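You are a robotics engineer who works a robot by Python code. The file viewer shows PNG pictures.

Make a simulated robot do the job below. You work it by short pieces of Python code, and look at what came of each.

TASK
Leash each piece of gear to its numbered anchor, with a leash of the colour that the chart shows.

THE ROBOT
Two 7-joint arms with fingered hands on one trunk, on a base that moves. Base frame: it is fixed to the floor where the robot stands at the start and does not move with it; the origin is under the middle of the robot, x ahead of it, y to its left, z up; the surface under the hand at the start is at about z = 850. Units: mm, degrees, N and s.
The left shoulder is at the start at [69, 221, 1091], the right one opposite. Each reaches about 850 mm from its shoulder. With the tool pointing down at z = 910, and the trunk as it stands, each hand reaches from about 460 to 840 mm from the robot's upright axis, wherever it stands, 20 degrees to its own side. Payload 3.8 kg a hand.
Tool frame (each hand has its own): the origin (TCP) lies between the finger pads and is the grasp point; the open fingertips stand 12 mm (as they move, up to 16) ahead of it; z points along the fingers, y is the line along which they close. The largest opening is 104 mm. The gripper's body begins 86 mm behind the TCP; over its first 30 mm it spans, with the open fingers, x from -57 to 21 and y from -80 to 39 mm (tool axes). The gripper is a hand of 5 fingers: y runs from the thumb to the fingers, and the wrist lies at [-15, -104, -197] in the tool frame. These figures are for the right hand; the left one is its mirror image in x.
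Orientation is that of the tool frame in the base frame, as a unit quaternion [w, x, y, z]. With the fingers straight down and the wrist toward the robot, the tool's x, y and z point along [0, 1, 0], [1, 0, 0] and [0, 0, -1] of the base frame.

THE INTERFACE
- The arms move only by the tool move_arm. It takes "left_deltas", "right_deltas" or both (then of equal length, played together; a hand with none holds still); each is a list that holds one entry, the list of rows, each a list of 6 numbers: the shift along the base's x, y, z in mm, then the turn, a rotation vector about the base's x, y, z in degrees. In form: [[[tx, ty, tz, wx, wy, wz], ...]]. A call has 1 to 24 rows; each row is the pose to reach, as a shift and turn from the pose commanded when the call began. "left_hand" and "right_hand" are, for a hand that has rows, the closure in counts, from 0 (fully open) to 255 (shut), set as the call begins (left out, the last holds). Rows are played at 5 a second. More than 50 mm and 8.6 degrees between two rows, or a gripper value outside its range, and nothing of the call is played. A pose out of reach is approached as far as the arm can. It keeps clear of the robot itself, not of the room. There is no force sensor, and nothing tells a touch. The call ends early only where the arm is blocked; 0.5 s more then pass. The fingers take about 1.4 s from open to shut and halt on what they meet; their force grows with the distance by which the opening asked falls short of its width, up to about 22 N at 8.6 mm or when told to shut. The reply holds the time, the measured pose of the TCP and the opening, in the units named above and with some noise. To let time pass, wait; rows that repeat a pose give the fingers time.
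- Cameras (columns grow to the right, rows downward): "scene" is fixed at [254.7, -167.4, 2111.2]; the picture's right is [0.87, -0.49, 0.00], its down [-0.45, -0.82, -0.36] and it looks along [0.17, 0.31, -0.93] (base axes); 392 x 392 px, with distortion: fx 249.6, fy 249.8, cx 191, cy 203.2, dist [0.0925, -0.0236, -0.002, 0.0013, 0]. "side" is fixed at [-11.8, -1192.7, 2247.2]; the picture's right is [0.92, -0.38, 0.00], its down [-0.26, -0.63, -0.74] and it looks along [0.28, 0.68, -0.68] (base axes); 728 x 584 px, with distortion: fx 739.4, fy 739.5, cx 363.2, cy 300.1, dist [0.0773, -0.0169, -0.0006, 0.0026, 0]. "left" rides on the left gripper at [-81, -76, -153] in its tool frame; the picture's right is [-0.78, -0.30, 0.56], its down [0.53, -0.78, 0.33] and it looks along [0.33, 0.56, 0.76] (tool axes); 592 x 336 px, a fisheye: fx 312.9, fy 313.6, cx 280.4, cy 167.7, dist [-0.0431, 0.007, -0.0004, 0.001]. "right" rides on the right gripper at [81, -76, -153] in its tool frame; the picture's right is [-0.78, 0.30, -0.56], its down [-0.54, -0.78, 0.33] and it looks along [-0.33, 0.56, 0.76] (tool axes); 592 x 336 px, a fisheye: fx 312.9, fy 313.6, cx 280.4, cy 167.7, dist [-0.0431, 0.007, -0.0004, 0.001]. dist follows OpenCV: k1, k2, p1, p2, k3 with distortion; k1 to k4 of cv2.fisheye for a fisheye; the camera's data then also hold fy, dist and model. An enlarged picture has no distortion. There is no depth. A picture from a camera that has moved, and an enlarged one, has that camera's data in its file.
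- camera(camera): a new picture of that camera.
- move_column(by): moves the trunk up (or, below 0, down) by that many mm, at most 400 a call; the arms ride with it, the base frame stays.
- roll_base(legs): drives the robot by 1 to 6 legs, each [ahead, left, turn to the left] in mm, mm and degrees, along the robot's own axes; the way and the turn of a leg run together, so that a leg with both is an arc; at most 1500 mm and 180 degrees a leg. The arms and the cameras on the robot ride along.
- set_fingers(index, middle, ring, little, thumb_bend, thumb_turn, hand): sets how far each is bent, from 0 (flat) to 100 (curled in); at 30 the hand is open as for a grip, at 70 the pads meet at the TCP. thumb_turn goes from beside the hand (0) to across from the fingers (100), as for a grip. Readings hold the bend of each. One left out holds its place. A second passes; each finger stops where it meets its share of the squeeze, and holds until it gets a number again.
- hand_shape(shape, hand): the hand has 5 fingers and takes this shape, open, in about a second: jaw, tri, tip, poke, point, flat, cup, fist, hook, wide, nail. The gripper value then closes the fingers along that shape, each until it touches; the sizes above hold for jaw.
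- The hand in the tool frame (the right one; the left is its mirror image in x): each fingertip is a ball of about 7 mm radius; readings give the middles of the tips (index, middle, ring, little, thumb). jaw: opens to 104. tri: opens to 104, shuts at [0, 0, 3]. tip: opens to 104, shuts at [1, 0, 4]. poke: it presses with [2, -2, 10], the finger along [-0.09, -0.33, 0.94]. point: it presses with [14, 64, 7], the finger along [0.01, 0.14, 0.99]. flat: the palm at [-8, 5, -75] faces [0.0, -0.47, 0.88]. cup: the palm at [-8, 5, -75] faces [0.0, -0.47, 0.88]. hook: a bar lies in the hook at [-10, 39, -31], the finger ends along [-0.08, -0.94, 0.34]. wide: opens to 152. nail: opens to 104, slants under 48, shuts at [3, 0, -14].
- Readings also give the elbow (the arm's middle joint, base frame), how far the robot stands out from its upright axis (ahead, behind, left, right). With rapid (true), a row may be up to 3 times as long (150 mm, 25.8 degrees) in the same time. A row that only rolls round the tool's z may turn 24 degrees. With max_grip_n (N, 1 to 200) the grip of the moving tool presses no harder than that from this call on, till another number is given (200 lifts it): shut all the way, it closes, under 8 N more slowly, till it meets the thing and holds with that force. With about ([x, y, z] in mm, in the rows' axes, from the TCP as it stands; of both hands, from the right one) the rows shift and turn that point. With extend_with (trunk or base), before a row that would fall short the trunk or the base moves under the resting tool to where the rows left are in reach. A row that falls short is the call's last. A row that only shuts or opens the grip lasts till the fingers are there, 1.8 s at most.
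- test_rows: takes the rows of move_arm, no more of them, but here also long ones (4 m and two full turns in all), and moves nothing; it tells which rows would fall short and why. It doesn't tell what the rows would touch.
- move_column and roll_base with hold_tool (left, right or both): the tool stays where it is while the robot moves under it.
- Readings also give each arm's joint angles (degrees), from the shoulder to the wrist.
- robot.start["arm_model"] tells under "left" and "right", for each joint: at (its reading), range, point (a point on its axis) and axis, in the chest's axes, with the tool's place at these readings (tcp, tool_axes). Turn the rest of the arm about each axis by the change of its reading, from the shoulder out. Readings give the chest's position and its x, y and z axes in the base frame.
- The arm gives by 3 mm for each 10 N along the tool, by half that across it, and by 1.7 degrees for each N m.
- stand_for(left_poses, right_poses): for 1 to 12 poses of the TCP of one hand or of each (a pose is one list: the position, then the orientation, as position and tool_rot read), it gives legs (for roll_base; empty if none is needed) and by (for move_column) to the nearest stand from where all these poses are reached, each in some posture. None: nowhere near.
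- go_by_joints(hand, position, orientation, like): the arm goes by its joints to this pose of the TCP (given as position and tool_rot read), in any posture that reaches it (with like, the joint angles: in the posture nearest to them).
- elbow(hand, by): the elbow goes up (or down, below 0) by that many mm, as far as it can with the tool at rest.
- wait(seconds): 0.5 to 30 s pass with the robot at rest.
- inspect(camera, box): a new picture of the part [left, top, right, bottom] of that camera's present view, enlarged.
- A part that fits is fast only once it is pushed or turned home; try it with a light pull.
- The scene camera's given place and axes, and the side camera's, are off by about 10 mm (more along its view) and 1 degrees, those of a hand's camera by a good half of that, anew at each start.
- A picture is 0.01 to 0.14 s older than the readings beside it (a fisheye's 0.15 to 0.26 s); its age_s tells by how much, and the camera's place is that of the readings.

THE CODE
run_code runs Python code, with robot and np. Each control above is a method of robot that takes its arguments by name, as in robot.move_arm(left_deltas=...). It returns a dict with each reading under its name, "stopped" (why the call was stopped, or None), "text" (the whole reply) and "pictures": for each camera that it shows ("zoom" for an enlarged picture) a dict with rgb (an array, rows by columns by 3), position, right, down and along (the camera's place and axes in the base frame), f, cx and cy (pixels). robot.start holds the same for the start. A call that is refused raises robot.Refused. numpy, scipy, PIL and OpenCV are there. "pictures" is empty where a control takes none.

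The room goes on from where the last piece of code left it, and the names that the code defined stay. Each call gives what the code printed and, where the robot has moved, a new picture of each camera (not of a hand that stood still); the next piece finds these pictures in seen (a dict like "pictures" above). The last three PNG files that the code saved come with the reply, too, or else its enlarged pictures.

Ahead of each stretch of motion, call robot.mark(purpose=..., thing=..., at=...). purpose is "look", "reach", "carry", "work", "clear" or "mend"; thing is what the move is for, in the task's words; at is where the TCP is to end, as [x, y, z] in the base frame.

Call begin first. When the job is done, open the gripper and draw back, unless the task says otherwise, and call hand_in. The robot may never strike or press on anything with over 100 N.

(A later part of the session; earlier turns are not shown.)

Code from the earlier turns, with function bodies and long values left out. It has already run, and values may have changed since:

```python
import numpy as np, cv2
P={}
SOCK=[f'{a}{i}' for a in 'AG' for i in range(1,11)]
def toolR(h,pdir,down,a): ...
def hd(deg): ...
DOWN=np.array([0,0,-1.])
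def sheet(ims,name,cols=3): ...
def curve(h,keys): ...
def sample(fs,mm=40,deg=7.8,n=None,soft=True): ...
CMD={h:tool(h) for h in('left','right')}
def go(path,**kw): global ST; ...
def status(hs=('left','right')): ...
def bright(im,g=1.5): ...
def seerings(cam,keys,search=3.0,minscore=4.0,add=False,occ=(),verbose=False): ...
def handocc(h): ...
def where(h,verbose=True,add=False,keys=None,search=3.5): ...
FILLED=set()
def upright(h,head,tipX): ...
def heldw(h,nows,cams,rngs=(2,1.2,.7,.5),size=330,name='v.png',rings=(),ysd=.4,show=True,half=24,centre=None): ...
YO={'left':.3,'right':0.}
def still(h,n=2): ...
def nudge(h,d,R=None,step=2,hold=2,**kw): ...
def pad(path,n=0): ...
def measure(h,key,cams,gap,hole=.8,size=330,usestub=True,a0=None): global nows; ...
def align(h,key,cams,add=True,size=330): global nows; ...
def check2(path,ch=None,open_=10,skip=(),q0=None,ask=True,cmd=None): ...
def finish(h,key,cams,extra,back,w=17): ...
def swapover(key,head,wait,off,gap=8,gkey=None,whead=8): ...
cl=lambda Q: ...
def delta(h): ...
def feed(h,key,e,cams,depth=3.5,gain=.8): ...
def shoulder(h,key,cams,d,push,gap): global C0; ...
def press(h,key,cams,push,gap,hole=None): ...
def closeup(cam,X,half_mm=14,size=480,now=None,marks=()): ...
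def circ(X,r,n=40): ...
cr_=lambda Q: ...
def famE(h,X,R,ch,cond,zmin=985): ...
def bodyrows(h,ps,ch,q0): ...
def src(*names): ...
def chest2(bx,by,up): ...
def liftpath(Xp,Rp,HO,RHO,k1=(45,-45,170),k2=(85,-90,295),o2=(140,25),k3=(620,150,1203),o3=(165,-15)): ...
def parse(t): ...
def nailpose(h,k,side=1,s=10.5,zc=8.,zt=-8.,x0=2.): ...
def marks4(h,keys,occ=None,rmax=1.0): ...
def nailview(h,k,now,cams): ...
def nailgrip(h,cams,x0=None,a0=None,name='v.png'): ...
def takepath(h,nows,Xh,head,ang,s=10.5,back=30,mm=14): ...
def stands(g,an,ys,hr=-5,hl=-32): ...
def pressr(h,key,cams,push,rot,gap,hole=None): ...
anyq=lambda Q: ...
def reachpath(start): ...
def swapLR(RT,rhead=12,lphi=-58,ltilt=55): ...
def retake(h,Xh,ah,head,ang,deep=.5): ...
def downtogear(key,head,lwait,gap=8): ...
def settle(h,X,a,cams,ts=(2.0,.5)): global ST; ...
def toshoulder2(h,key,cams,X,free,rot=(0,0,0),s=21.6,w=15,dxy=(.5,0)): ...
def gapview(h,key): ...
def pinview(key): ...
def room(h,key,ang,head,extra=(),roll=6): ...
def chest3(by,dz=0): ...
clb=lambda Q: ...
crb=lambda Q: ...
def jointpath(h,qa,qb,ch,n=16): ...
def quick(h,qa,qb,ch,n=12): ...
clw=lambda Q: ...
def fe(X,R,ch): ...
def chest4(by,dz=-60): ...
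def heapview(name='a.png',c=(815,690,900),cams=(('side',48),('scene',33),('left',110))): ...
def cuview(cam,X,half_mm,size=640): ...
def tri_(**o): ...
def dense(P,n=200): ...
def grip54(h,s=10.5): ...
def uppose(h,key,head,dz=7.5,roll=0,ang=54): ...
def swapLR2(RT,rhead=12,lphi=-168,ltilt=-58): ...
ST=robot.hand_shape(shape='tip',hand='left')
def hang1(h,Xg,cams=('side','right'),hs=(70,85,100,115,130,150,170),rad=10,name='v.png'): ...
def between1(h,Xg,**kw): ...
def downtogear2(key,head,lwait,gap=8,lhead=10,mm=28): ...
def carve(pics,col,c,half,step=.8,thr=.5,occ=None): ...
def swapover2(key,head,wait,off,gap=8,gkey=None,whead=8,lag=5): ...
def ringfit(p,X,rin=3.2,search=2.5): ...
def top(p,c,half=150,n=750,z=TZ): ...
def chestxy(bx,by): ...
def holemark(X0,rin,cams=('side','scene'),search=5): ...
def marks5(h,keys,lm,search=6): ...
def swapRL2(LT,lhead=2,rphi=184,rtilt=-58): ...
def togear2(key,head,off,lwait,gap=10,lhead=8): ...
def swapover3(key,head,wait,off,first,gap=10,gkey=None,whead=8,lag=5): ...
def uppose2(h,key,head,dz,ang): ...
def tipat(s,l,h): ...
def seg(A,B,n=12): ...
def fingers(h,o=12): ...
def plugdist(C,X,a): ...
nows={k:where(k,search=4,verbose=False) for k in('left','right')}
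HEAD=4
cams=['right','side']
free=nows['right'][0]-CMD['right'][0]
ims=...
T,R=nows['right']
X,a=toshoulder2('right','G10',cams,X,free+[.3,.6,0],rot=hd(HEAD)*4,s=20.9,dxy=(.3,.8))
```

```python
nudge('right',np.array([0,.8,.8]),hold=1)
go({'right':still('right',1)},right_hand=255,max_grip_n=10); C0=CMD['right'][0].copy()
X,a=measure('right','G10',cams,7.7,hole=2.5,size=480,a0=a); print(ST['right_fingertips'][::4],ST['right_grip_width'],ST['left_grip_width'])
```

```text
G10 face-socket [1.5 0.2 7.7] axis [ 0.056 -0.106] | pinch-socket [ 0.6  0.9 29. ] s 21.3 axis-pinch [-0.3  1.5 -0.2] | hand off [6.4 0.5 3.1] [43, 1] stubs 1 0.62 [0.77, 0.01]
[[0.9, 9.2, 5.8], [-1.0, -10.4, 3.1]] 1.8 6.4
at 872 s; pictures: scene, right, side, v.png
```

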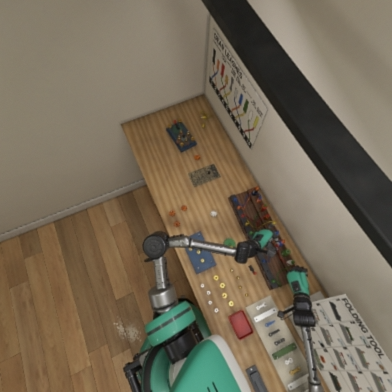

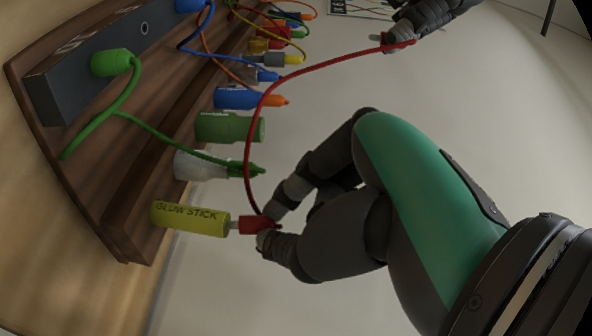

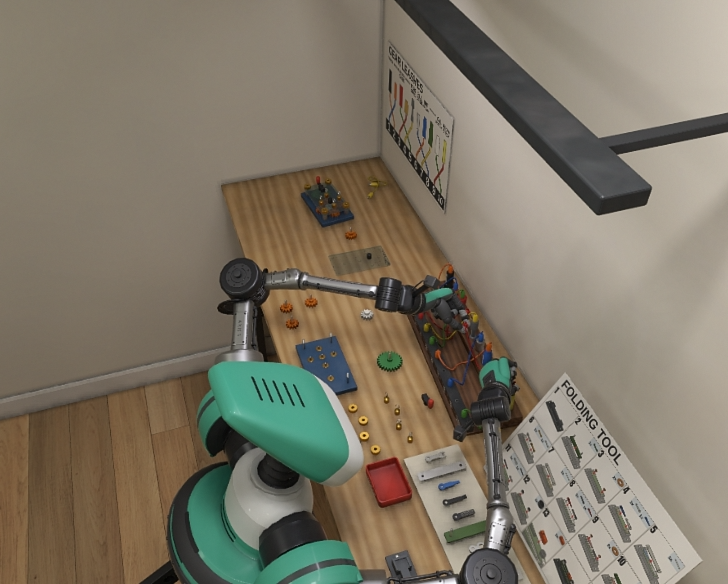

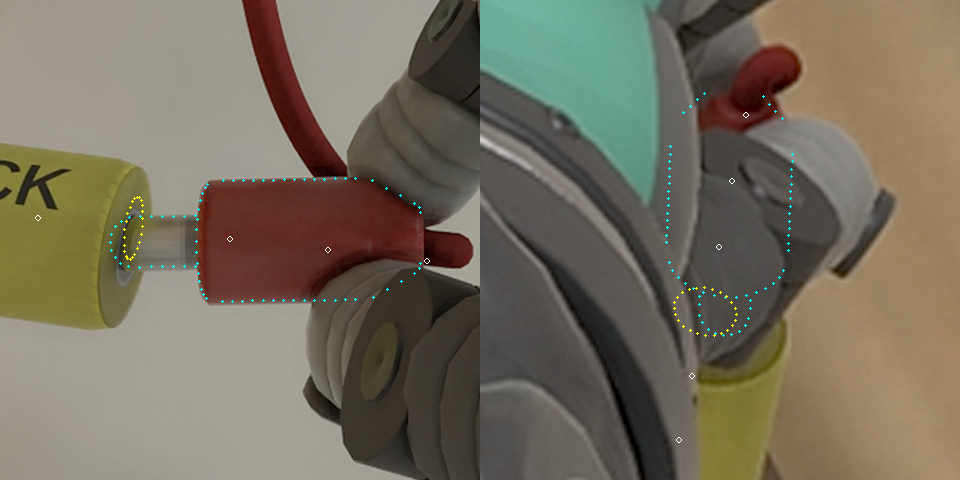

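```python
X,a=pressr('right','G10',cams,(1.2,-2.8,-3.2),(0,0,0),7)
```

```text
G10 face-socket [ 1.5 -1.5  6.6] axis [0.016 0.   ] | pinch-socket [ 0.8 -2.  28. ] s 21.5 axis-pinch [0.4 0.5 0. ] | hand off [5.3 0.3 5.3] [41, 0] stubs 1 0.36 [1.59, 0.01]
[[0.9, 9.2, 5.8], [-1.6, -8.4, 2.8]] 0.2 [ 1.2 -2.8 -3.2]
at 873 s; pictures: scene, right, side, v.png
```

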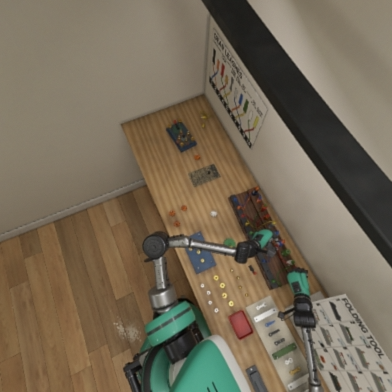

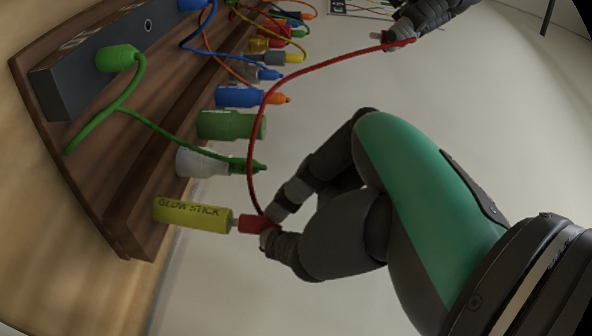

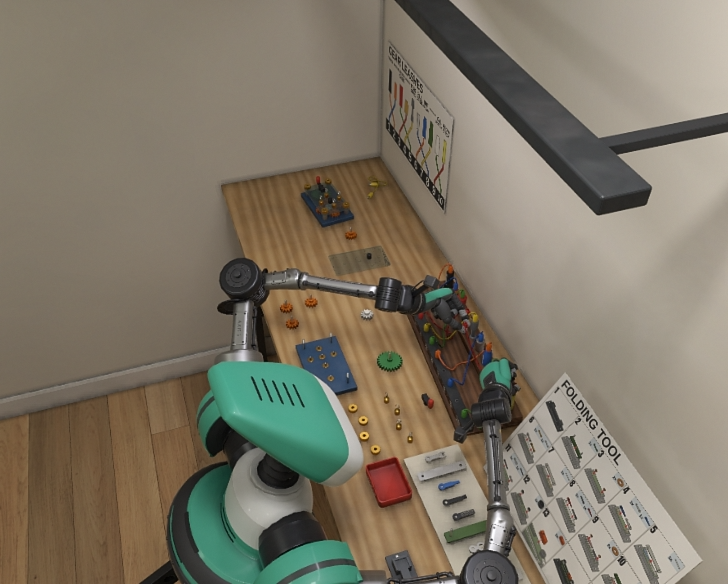

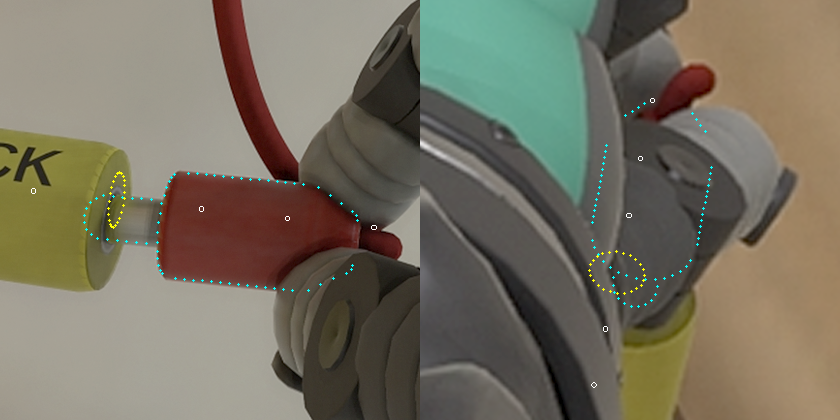

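```python
X,a=pressr('right','G10',cams,(1.2,-1.0,-5.5),(0,0,0),4.5,hole=4)
```

```text
G10 face-socket [-1.4 -2.7  6.1] axis [0.045 0.008] | pinch-socket [ 0.8 -1.7 26. ] s 19.8 axis-pinch [-3.1 -1.2 -0.1] | hand off [4.2 1.6 8.8] [45, 2] stubs 0 0.56 [4.22, -0.01]
[[0.9, 9.2, 5.8], [-3.2, -7.9, 3.2]] 0.2 [ 2.4 -3.8 -8.7]
at 874 s; pictures: scene, side, v.png
```

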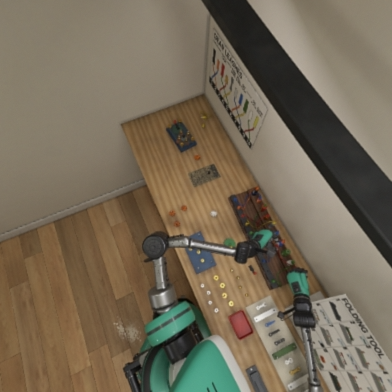

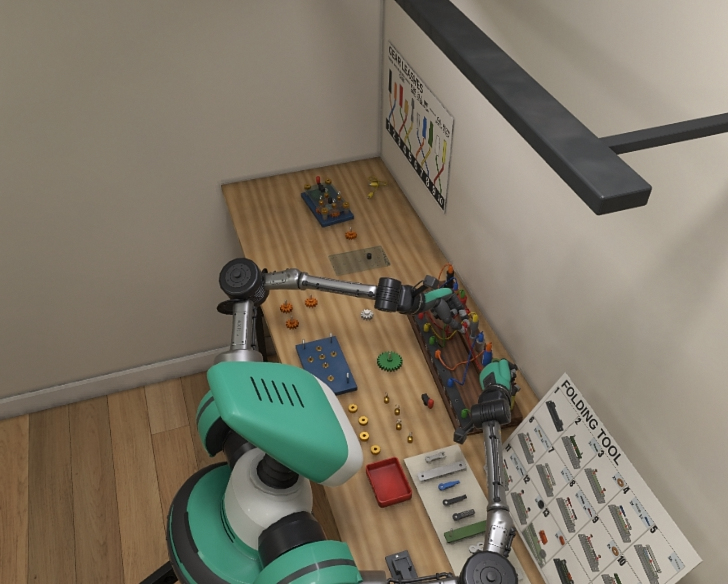

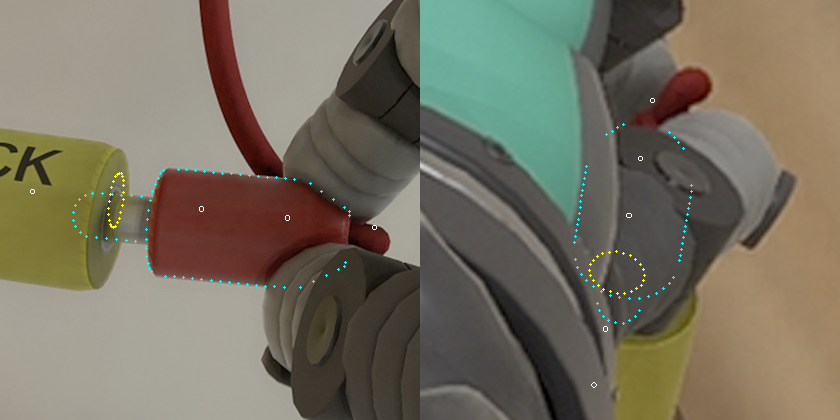

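```python
X,a=pressr('right','G10',cams,(1.4,-2.0,-4.5),(0,0,0),2.5,hole=3); gapview('right','G10')
```

```text
G10 face-socket [-1.  -3.4  4.9] axis [0.056 0.024] | pinch-socket [ 1.5 -2.6 24.3] s 19.2 axis-pinch [-3.6 -1.2 -0.2] | hand off [ 3.5  2.7 11.6] [44, 3] stubs 0 0.55 [4.77, -0.01]
[[0.9, 9.2, 5.8], [-3.2, -7.9, 3.2]] 0.2 [  3.8  -5.8 -13.2]
at 875 s; pictures: scene, side, v.png, a.png
```

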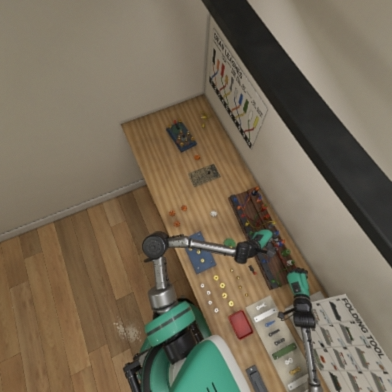

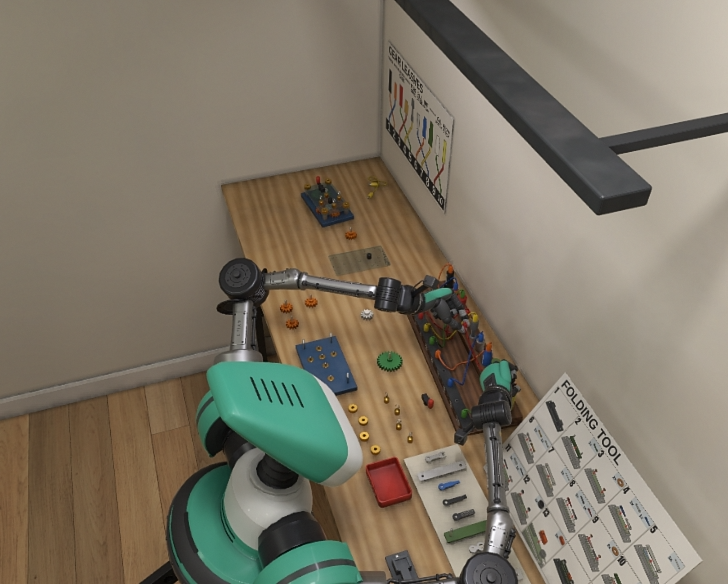

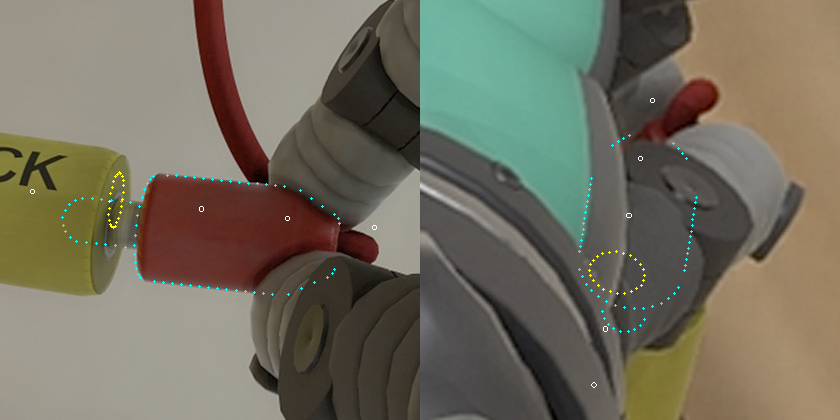

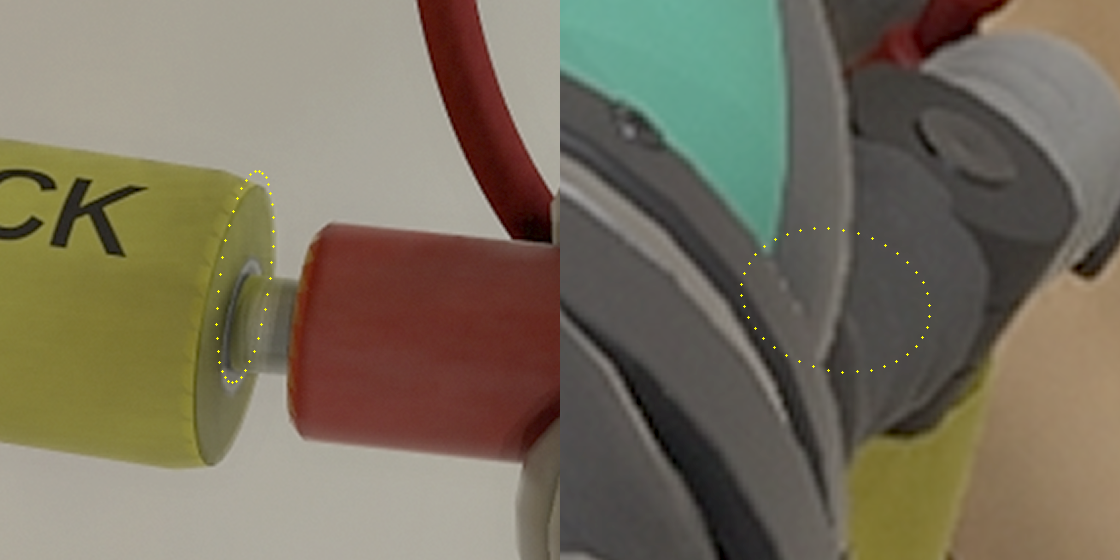

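```python
X,a=pressr('right','G10',cams,(.3,-2.6,-.8),(0,0,0),2.0,hole=3); gapview('right','G10')
```

```text
G10 face-socket [ 2.7 -2.7  0.2] axis [0.002 0.05 ] | pinch-socket [ 1.8 -4.9 21.2] s 21.1 axis-pinch [0.9 1.1 0.1] | hand off [3.4 3.  9.3] [40, 1] stubs 1 0.39 [1.36, 0.02]
[[0.9, 9.2, 5.8], [-2.7, -7.4, 3.5]] 0.2 [  4.1  -8.4 -14. ]
at 876 s; pictures: scene, right, side, v.png, a.png
```

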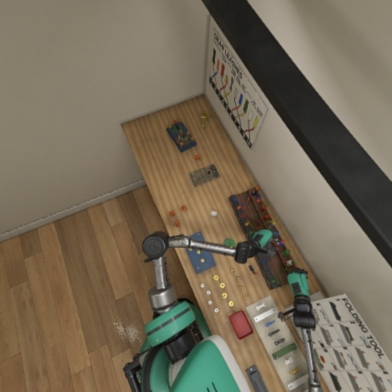

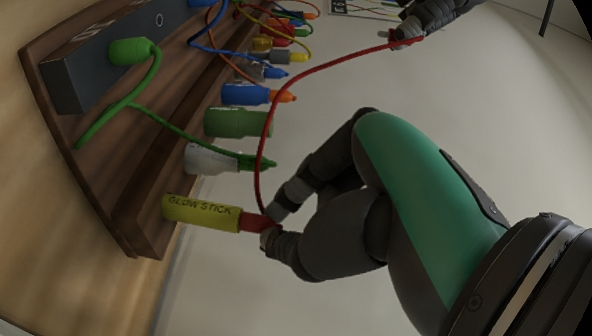

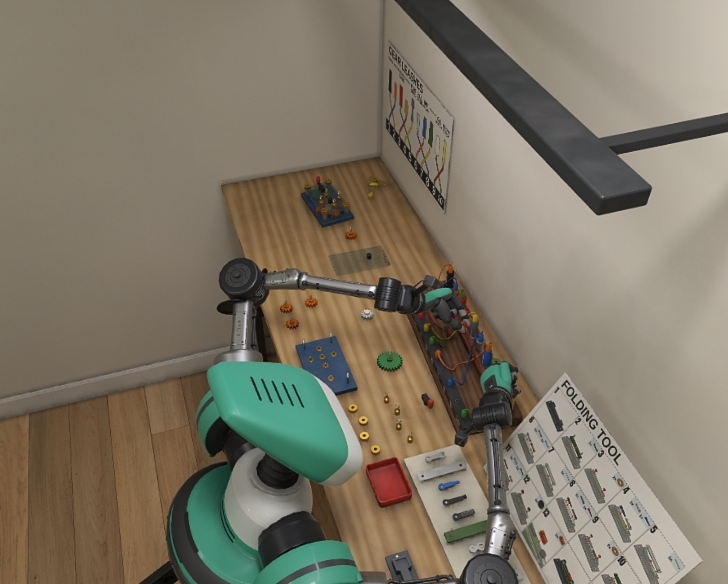

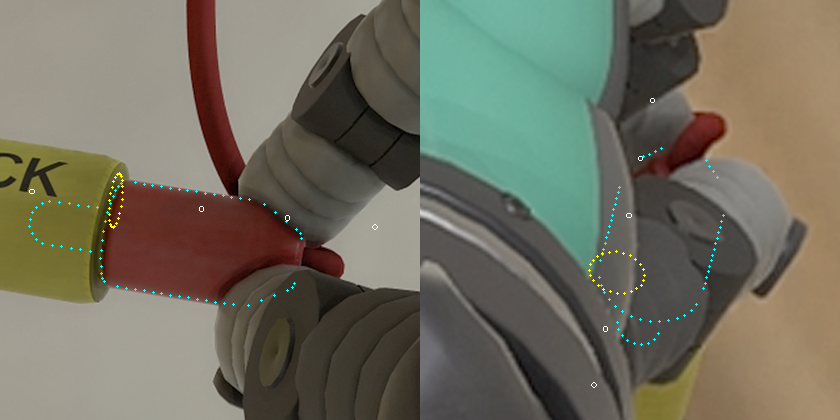

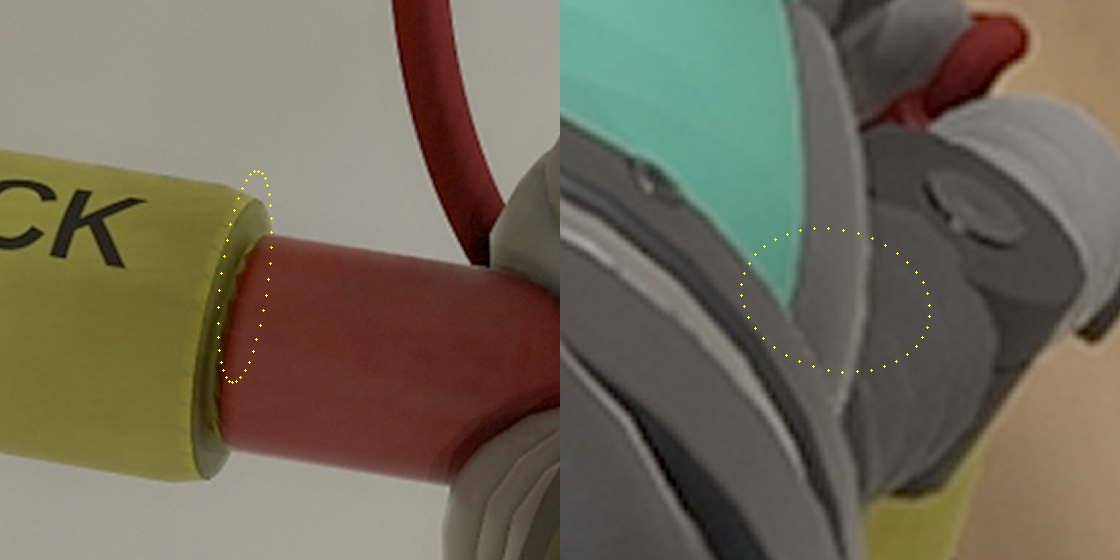

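```python
X,a=finish('right','G10',cams,1.3,(-4.0,6.2,7.0),w=18); gapview('right','G10')
print(ST['left_fingertips'][::4]); YO['left']=0.3
X2,a2=heldw('left',dict(nows,left=where('left',search=5,verbose=False)),['left','right','side'],name='b.png',size=420,ysd=1.2); print(delta('left'))
```

```text
G10 face-socket [-1.2 -0.7  0.5] axis [-0.033 -0.024] | pinch-socket [ 0.2 -1.7 21.1] s 20.6 axis-pinch [-0.7  1.6 -0. ] | hand off [ 5.9 -0.   2.2] [55, 12] stubs 1 0.54 [1.39, -0.04]
[[-0.6, 8.8, 3.9], [-0.2, -13.3, 3.3]]
left plug: face [8.03 0.23 9.16] s 10.0 axis at [ 0.7 -0.   2.3] angle -46.8 skew 1.5 | n [27, 41, 21] rms 0.78 sd [0.05 0.06 0.08] bias [ 0.   -0.07 -0.2 ]
-1.2
at 878 s; pictures: scene, right, side, v.png, a.png, b.png
```

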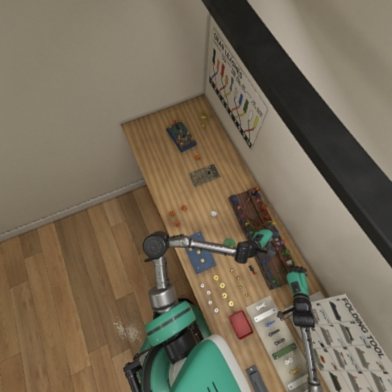

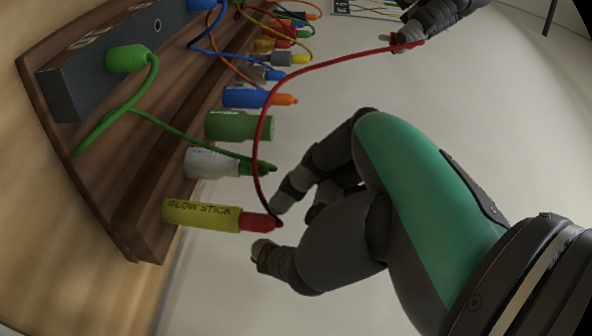

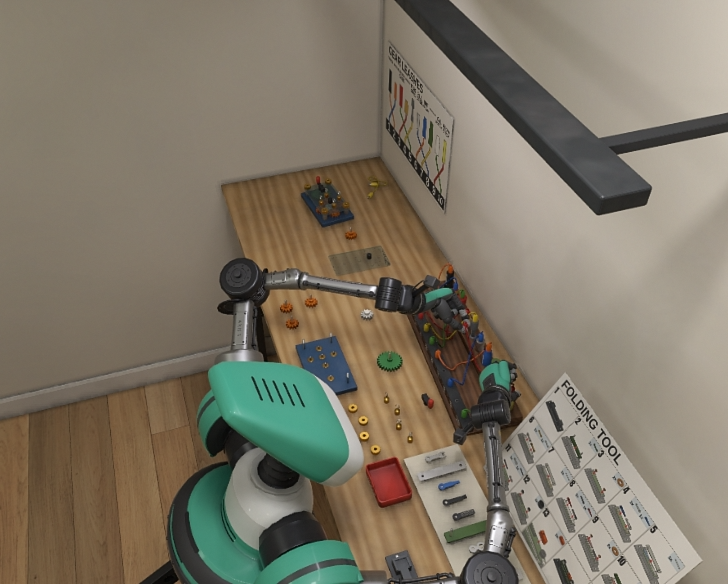

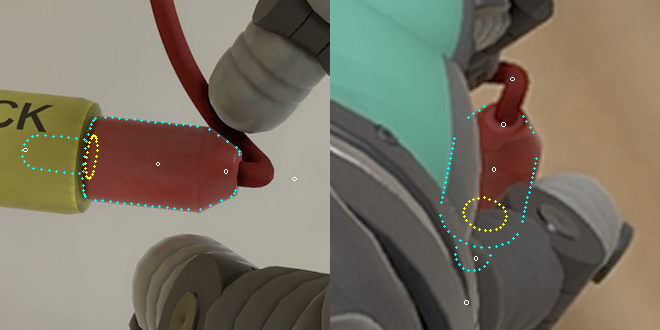

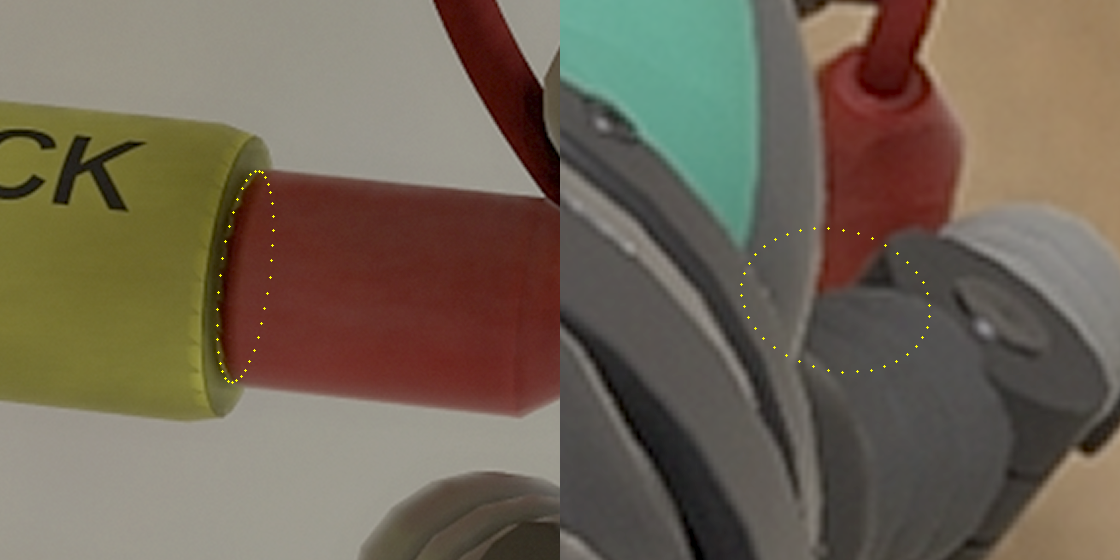

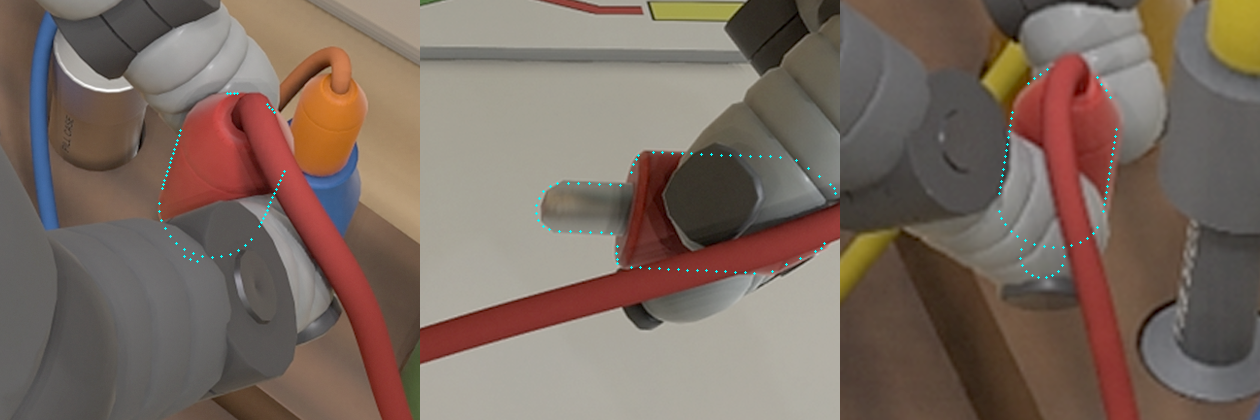

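```python
import inspect as _i, glob
r=robot.inspect(camera='side',box=[380,130,640,340])
from PIL import Image
Image.fromarray(r['pictures']['zoom']['rgb']).save('a.png')
r=robot.camera(camera='scene'); Image.fromarray(r['pictures']['scene']['rgb']).resize((900,900)).save('b.png')
print(ST['text'])
```

```text
time: 878.5
left_position: [681.4, -158.3, 1040.0]
left_tool_rot: [0.354, 0.365, 0.848, -0.151]
left_grip_width: 6.4
left_shape: tip
left_bend: [68.0, 100.0, 100.0, 100.0, 66.0, 100.0]
left_fingertips: [[-0.6, 8.8, 3.9], [9.5, -1.7, -58.6], [24.5, -5.3, -65.8], [37.1, -4.8, -71.2], [-0.2, -13.3, 3.3]]
left_joint angles: [-12.2, 115.9, 46.5, 113.0, 73.9, -53.5, 112.8]
left_elbow: [233.2, 69.9, 1136.2]
right_position: [733.4, -302.7, 954.6]
right_tool_rot: [0.432, 0.031, 0.898, 0.07]
right_grip_width: 19.5
right_shape: tip
right_bend: [63.0, 93.0, 95.0, 97.0, 63.0, 100.0]
right_fingertips: [[-0.5, 15.5, 3.6], [-9.5, -4.0, -48.2], [-25.8, -7.4, -56.3], [-36.8, -8.2, -61.6], [0.8, -17.3, 2.6]]
right_joint angles: [105.7, 21.6, -78.9, 87.1, 61.1, -38.0, -28.6]
right_elbow: [424.2, -707.7, 1012.6]
right joints allow a turn about the tool's z of: [190.0, -130.0]
trunk travel left (down, up): [-114.0, 343.0]
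robot x, y, heading: [41.7, -406.6, -0.1]
stands out: [700.0, 389.0, 552.0, 371.0]
chest position: [105.8, -403.8, 1029.3]
chest axes: [[0.9534, -0.0035, -0.3017], [0.0036, 1.0, -0.0001], [0.3017, -0.001, 0.9534]]
at 878 s; pictures: a.png, b.png
```

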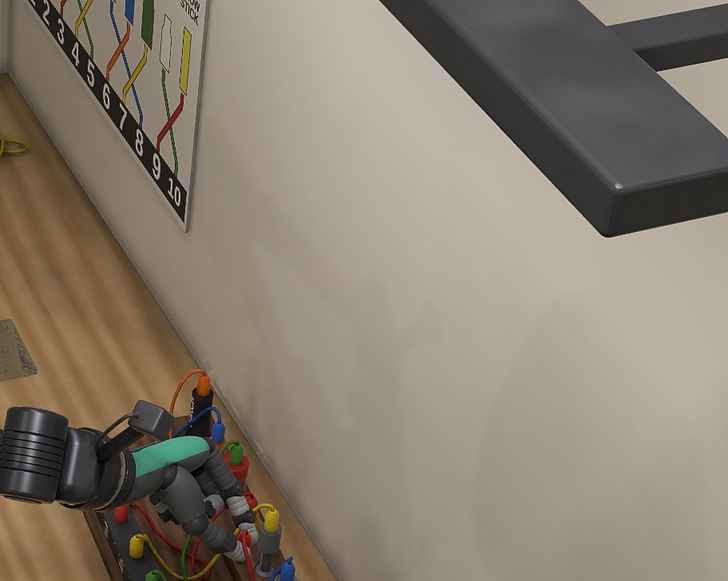

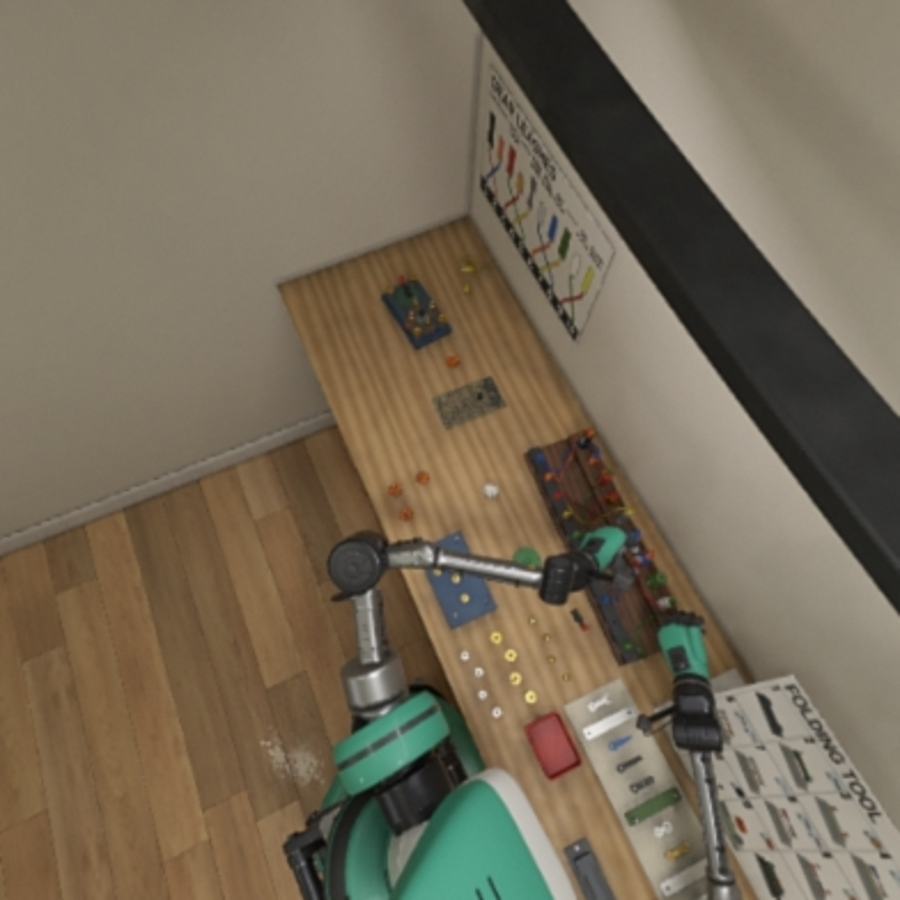

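```python
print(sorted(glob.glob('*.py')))
r=robot.inspect(camera='side',box=[410,290,560,440]); a=bright(Image.fromarray(r['pictures']['zoom']['rgb']))
r=robot.camera(camera='right'); b=bright(Image.fromarray(r['pictures']['right']['rgb']))
r=robot.camera(camera='left'); c=bright(Image.fromarray(r['pictures']['left']['rgb']))
a.save('a.png'); sheet([b.resize((1184,672)),c.resize((1184,672))],'b.png',1)
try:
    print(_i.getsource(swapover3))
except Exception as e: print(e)
import re
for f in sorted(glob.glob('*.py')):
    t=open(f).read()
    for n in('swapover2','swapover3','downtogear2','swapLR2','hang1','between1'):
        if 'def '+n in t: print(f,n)
path=swapover('A9',-30,(565,-435,990),(3.5,.5,-.7),gap=10,gkey='G10')
print(room('left','A9',-46.8,-30),room('left','A9',-46.8,-20),room('left','A9',-46.8,-10))
```

```text
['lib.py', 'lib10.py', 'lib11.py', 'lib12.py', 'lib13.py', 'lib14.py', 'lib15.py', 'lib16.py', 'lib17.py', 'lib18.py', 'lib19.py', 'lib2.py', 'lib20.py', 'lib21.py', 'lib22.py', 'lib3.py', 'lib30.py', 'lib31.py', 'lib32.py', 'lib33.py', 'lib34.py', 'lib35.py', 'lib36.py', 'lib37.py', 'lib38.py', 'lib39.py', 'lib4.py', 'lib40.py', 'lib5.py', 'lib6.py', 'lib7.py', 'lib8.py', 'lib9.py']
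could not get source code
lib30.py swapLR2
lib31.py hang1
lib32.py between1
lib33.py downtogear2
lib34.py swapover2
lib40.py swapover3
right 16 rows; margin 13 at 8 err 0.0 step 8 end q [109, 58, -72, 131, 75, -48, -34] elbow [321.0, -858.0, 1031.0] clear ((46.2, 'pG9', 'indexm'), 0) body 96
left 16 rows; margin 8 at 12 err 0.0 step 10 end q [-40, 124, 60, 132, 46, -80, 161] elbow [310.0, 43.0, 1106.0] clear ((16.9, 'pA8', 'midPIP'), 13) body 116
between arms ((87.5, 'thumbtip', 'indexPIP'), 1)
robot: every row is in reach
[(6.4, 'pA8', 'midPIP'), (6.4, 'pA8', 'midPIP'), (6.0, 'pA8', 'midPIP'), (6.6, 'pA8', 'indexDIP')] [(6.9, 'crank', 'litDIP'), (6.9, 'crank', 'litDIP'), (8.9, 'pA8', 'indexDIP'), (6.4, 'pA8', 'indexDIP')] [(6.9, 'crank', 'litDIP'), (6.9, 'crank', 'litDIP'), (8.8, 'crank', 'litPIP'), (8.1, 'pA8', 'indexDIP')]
at 878 s; pictures: scene, side, a.png, b.png
```

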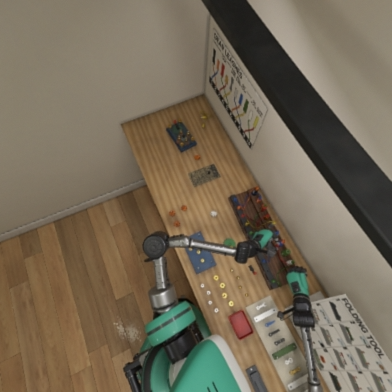

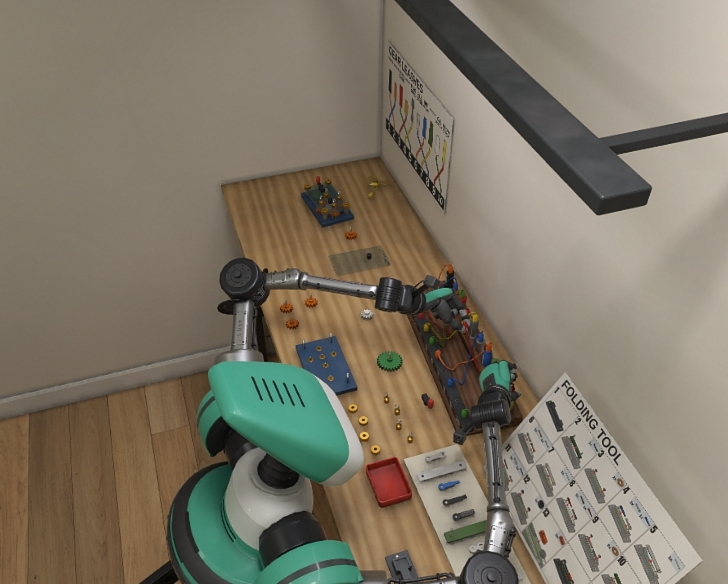

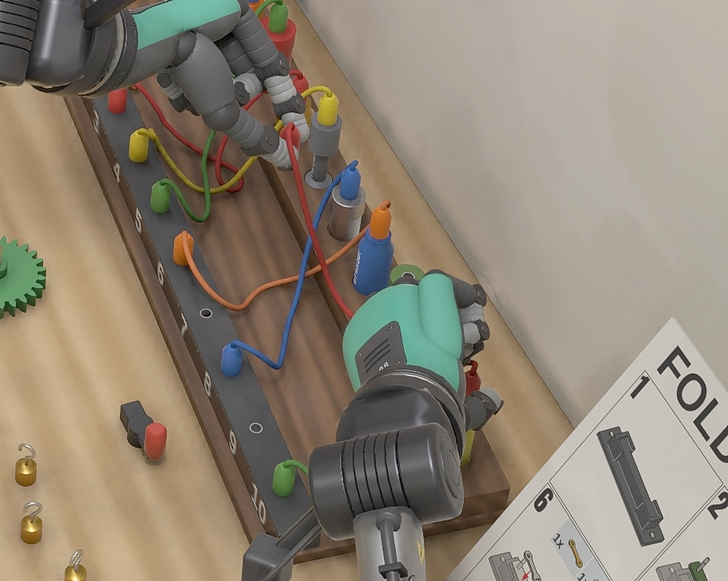

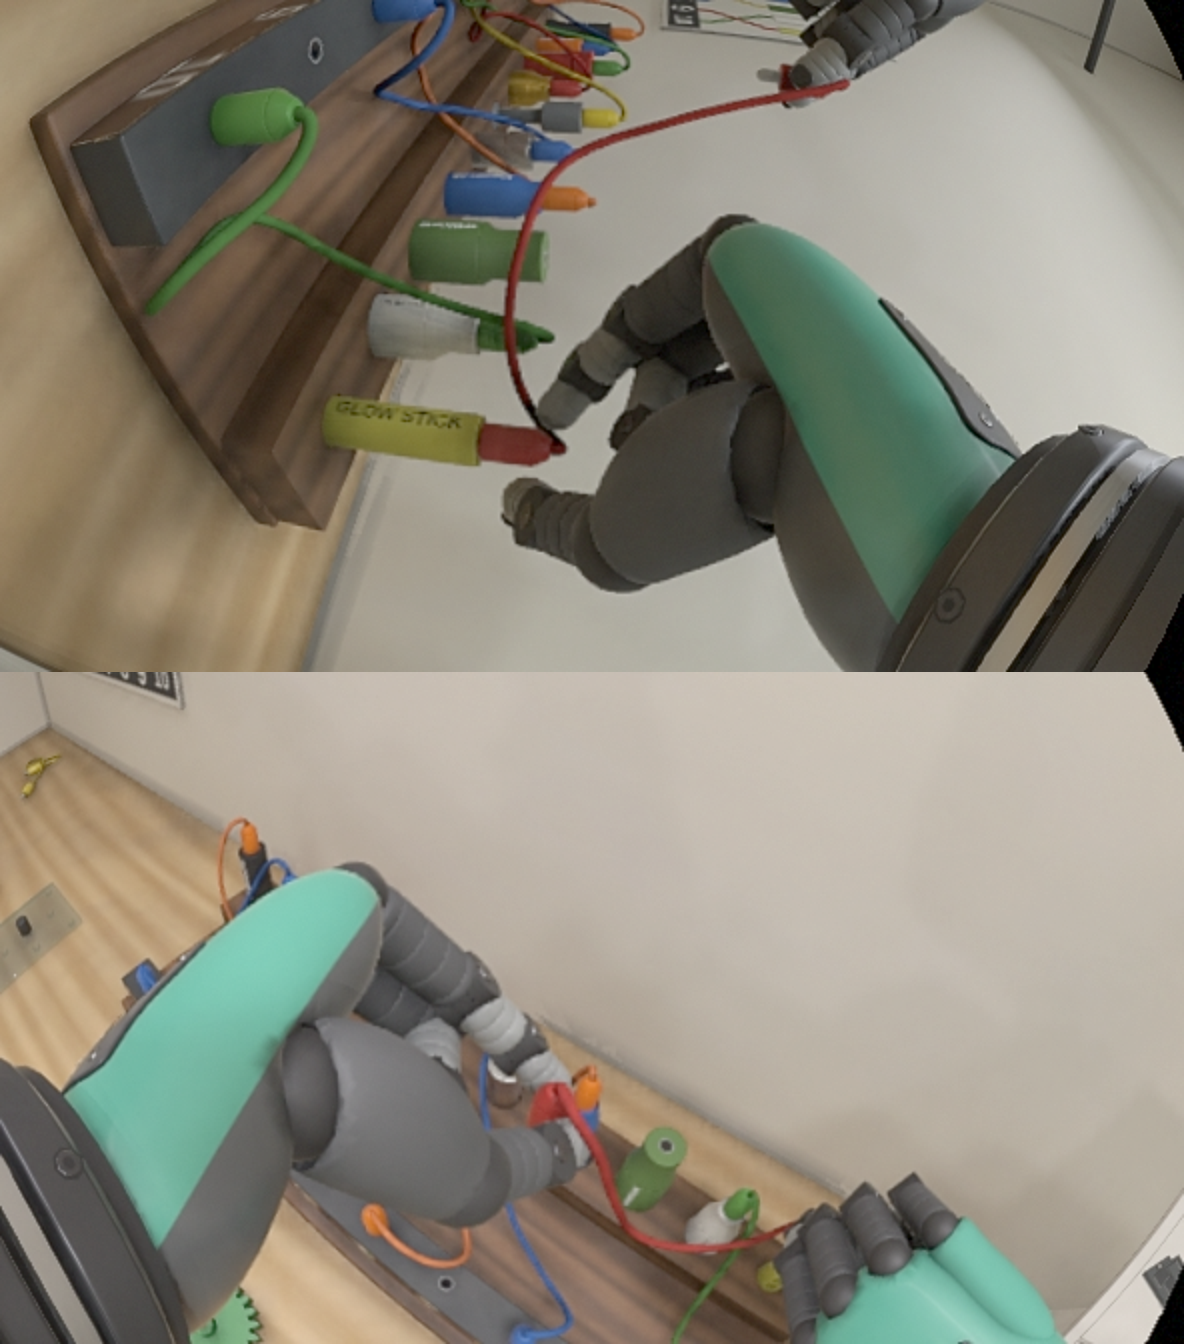

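```python
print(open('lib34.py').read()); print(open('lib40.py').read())
print(robot.start['arm_model']['left'].keys() if isinstance(robot.start['arm_model']['left'],dict) else type(robot.start['arm_model']['left']))
def swapover4(key,head,wait,off,gap=10,gkey=None,whead=8,first=([-4,2,24],[-22,3,52]),lag=4):
    Xr,Rr=CMD['right']; Rw=toolR('right',DOWN,hd(whead),54); wait=np.array(wait,float)
    mid=np.array([Xr[0]-105,(Xr[1]*.62+wait[1]*.38),max(Xr[2]+55,1005)])
    pr=sample({'right':curve('right',[(0,Xr,Rr),(.15,Xr+first[0],Rr),(.32,Xr+first[1],Rr),(.65,mid,Rr),(1,wait,Rw)])},mm=30)['right']
    Xt,Rt=upright('left',head,P[key]+[0,0,gap]); Xc=Xt-np.array(off)
    pl=sample({'left':curve('left',[(0,*CMD['left'],None),(.6,Xc+[0,10,62],Rt),(1,Xc,Rt)])},mm=22)['left']
    path=pad({'right':pr,'left':[CMD['left']]*max(0,len(pr)-lag)+pl},2); check2(path,open_=4,skip=('p'+gkey,gkey))
    return path
for hdg in(-40,-34,-30,-25):
    print(hdg,room('left','A9',-46.8,hdg)); path=swapover4('A9',hdg,(565,-435,990),(3.5,.5,-.7),gkey='G10',lag=5)
```

```text
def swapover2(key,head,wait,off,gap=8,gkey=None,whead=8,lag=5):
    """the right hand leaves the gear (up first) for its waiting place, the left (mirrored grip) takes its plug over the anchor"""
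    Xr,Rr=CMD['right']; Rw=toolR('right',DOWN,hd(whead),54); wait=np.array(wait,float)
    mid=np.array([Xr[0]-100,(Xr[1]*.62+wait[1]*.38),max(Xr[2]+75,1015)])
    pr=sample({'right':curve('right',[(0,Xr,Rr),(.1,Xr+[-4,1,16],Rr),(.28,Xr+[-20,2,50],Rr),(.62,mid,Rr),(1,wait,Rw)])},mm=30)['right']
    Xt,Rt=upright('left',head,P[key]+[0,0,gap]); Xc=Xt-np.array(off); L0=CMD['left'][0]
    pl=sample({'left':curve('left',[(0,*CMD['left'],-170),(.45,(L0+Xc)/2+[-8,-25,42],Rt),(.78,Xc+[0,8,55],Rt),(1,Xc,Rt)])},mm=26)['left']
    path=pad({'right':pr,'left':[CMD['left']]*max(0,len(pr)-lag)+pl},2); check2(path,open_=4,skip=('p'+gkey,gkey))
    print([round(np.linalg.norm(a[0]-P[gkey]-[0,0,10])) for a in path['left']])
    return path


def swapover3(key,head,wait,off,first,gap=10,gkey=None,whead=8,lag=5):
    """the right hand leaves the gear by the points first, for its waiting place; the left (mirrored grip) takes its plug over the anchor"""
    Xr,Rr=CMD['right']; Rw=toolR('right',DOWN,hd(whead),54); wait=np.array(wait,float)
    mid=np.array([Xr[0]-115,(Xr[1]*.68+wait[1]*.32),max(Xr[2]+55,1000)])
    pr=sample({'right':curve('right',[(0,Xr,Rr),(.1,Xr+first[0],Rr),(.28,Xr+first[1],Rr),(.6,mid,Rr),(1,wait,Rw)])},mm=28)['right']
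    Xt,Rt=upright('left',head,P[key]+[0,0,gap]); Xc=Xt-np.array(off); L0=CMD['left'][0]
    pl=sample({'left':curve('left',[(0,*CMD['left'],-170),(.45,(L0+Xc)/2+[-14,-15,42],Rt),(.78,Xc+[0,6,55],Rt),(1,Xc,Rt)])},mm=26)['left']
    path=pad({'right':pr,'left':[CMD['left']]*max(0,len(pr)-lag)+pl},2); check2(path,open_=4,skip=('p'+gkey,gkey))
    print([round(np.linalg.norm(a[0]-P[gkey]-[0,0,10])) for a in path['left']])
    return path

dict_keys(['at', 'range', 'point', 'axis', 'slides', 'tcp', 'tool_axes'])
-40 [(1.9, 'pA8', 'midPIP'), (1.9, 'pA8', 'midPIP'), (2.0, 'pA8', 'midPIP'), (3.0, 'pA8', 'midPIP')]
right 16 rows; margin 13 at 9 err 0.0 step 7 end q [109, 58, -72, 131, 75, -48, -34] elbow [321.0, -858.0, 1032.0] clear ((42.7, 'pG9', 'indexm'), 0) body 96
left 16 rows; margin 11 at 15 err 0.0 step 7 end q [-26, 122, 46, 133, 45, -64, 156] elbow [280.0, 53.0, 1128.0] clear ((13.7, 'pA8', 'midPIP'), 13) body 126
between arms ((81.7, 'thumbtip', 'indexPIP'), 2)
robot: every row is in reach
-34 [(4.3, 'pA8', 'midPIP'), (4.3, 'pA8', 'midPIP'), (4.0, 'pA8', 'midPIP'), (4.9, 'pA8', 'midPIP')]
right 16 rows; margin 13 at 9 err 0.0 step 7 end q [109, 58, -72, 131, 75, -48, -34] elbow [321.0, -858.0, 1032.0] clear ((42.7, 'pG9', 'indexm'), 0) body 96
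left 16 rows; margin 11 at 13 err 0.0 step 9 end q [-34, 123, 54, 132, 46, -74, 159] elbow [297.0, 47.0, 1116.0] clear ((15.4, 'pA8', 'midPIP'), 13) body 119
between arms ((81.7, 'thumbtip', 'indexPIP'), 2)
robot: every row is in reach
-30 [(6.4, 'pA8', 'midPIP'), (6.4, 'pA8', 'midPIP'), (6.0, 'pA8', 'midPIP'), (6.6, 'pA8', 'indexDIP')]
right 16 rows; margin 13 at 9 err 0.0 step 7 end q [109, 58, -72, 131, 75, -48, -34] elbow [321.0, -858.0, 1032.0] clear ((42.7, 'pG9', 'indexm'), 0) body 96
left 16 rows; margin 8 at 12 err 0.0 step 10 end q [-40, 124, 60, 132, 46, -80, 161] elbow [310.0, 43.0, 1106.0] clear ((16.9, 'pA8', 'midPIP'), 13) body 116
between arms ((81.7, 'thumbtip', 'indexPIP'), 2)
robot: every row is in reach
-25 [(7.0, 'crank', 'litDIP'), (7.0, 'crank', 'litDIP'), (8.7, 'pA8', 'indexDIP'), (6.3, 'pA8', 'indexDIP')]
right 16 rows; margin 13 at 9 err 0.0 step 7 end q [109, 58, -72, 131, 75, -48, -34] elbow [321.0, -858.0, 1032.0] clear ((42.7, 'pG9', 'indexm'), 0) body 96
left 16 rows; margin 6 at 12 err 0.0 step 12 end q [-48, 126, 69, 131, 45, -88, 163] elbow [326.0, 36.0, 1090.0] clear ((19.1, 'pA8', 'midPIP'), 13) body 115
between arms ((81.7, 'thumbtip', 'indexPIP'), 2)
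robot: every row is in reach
at 878 s; pictures: scene, side
```

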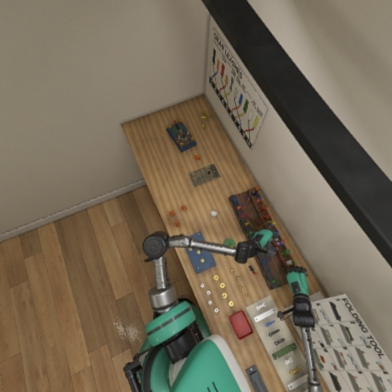

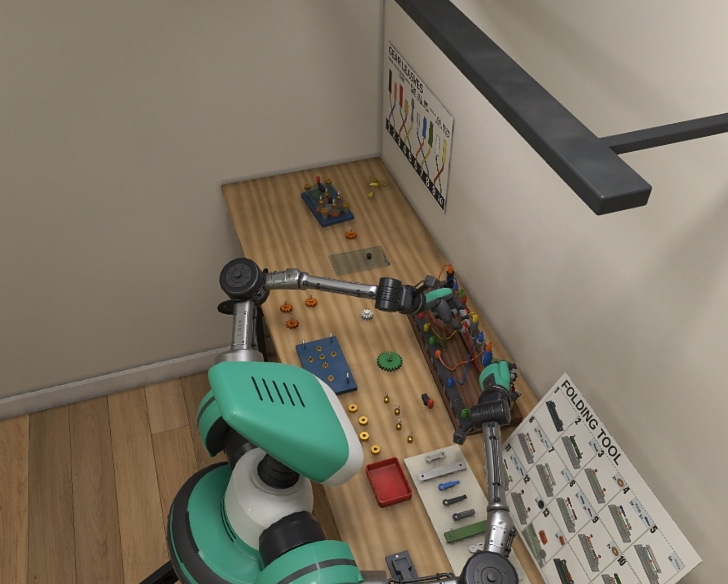

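```python
HEAD=-31
path=swapover4('A9',HEAD,(565,-435,990),(3.5,.5,-.7),gap=11,gkey='G10',lag=5)
nL=next(i for i,p in enumerate(path['left']) if np.linalg.norm(p[0]-CMD['left'][0])>.01); print(nL,len(path['left']))
robot.mark(purpose='carry',thing='red leash plug to anchor 9',at=path['left'][-1][0].round(1).tolist())
go(path); status()
cams=['left','side','right']
e=align('left','A9',cams)
```

```text
right 16 rows; margin 13 at 9 err 0.0 step 7 end q [109, 58, -72, 131, 75, -48, -34] elbow [321.0, -858.0, 1032.0] clear ((42.7, 'pG9', 'indexm'), 0) body 96
left 16 rows; margin 9 at 12 err 0.0 step 10 end q [-38, 124, 59, 132, 46, -79, 160] elbow [306.0, 44.0, 1110.0] clear ((17.3, 'pA8', 'midPIP'), 13) body 116
between arms ((81.7, 'thumbtip', 'indexPIP'), 2)
robot: every row is in reach
5 16
left cmd [ 629.5 -234.5  913. ] read off [ 3.4  0.9 -0. ] [-0.1  0.  -0.7] cam off [ 2.6  3.5 -1.3] [ 0.1  0.2 -0.6] w 6.4 q [-27, 129, 46, 131, 48, -72, 165] elbow [298, 30, 1149]
right cmd [ 565. -435.  990.] read off [4.1 0.5 4.2] [-0.5 -0.1 -0.9] cam off [6.2 0.3 4.5] [-0.5 -0.  -0.8] w 19.5 q [111, 57, -74, 130, 74, -48, -33] elbow [323, -854, 1040]
left located: off command [ 3.4  1.7 -0.5] [ 0.02  0.11 -0.66] | camera place moved by [ 0.71 -1.73  0.81 -0.05 -0.08 -0.09] | marks 1 [0.03]
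left plug s 9.3 axis at [ 0.9 -0.3  2.2] angle -49.3 skew -0.6 [26, 13, 18] 0.81 [1.18, 0.04] | tip-socket [-1.59  0.9  11.93] [-0.059 -0.01 ]
at 882 s; pictures: scene, right, left, side, v.png
```

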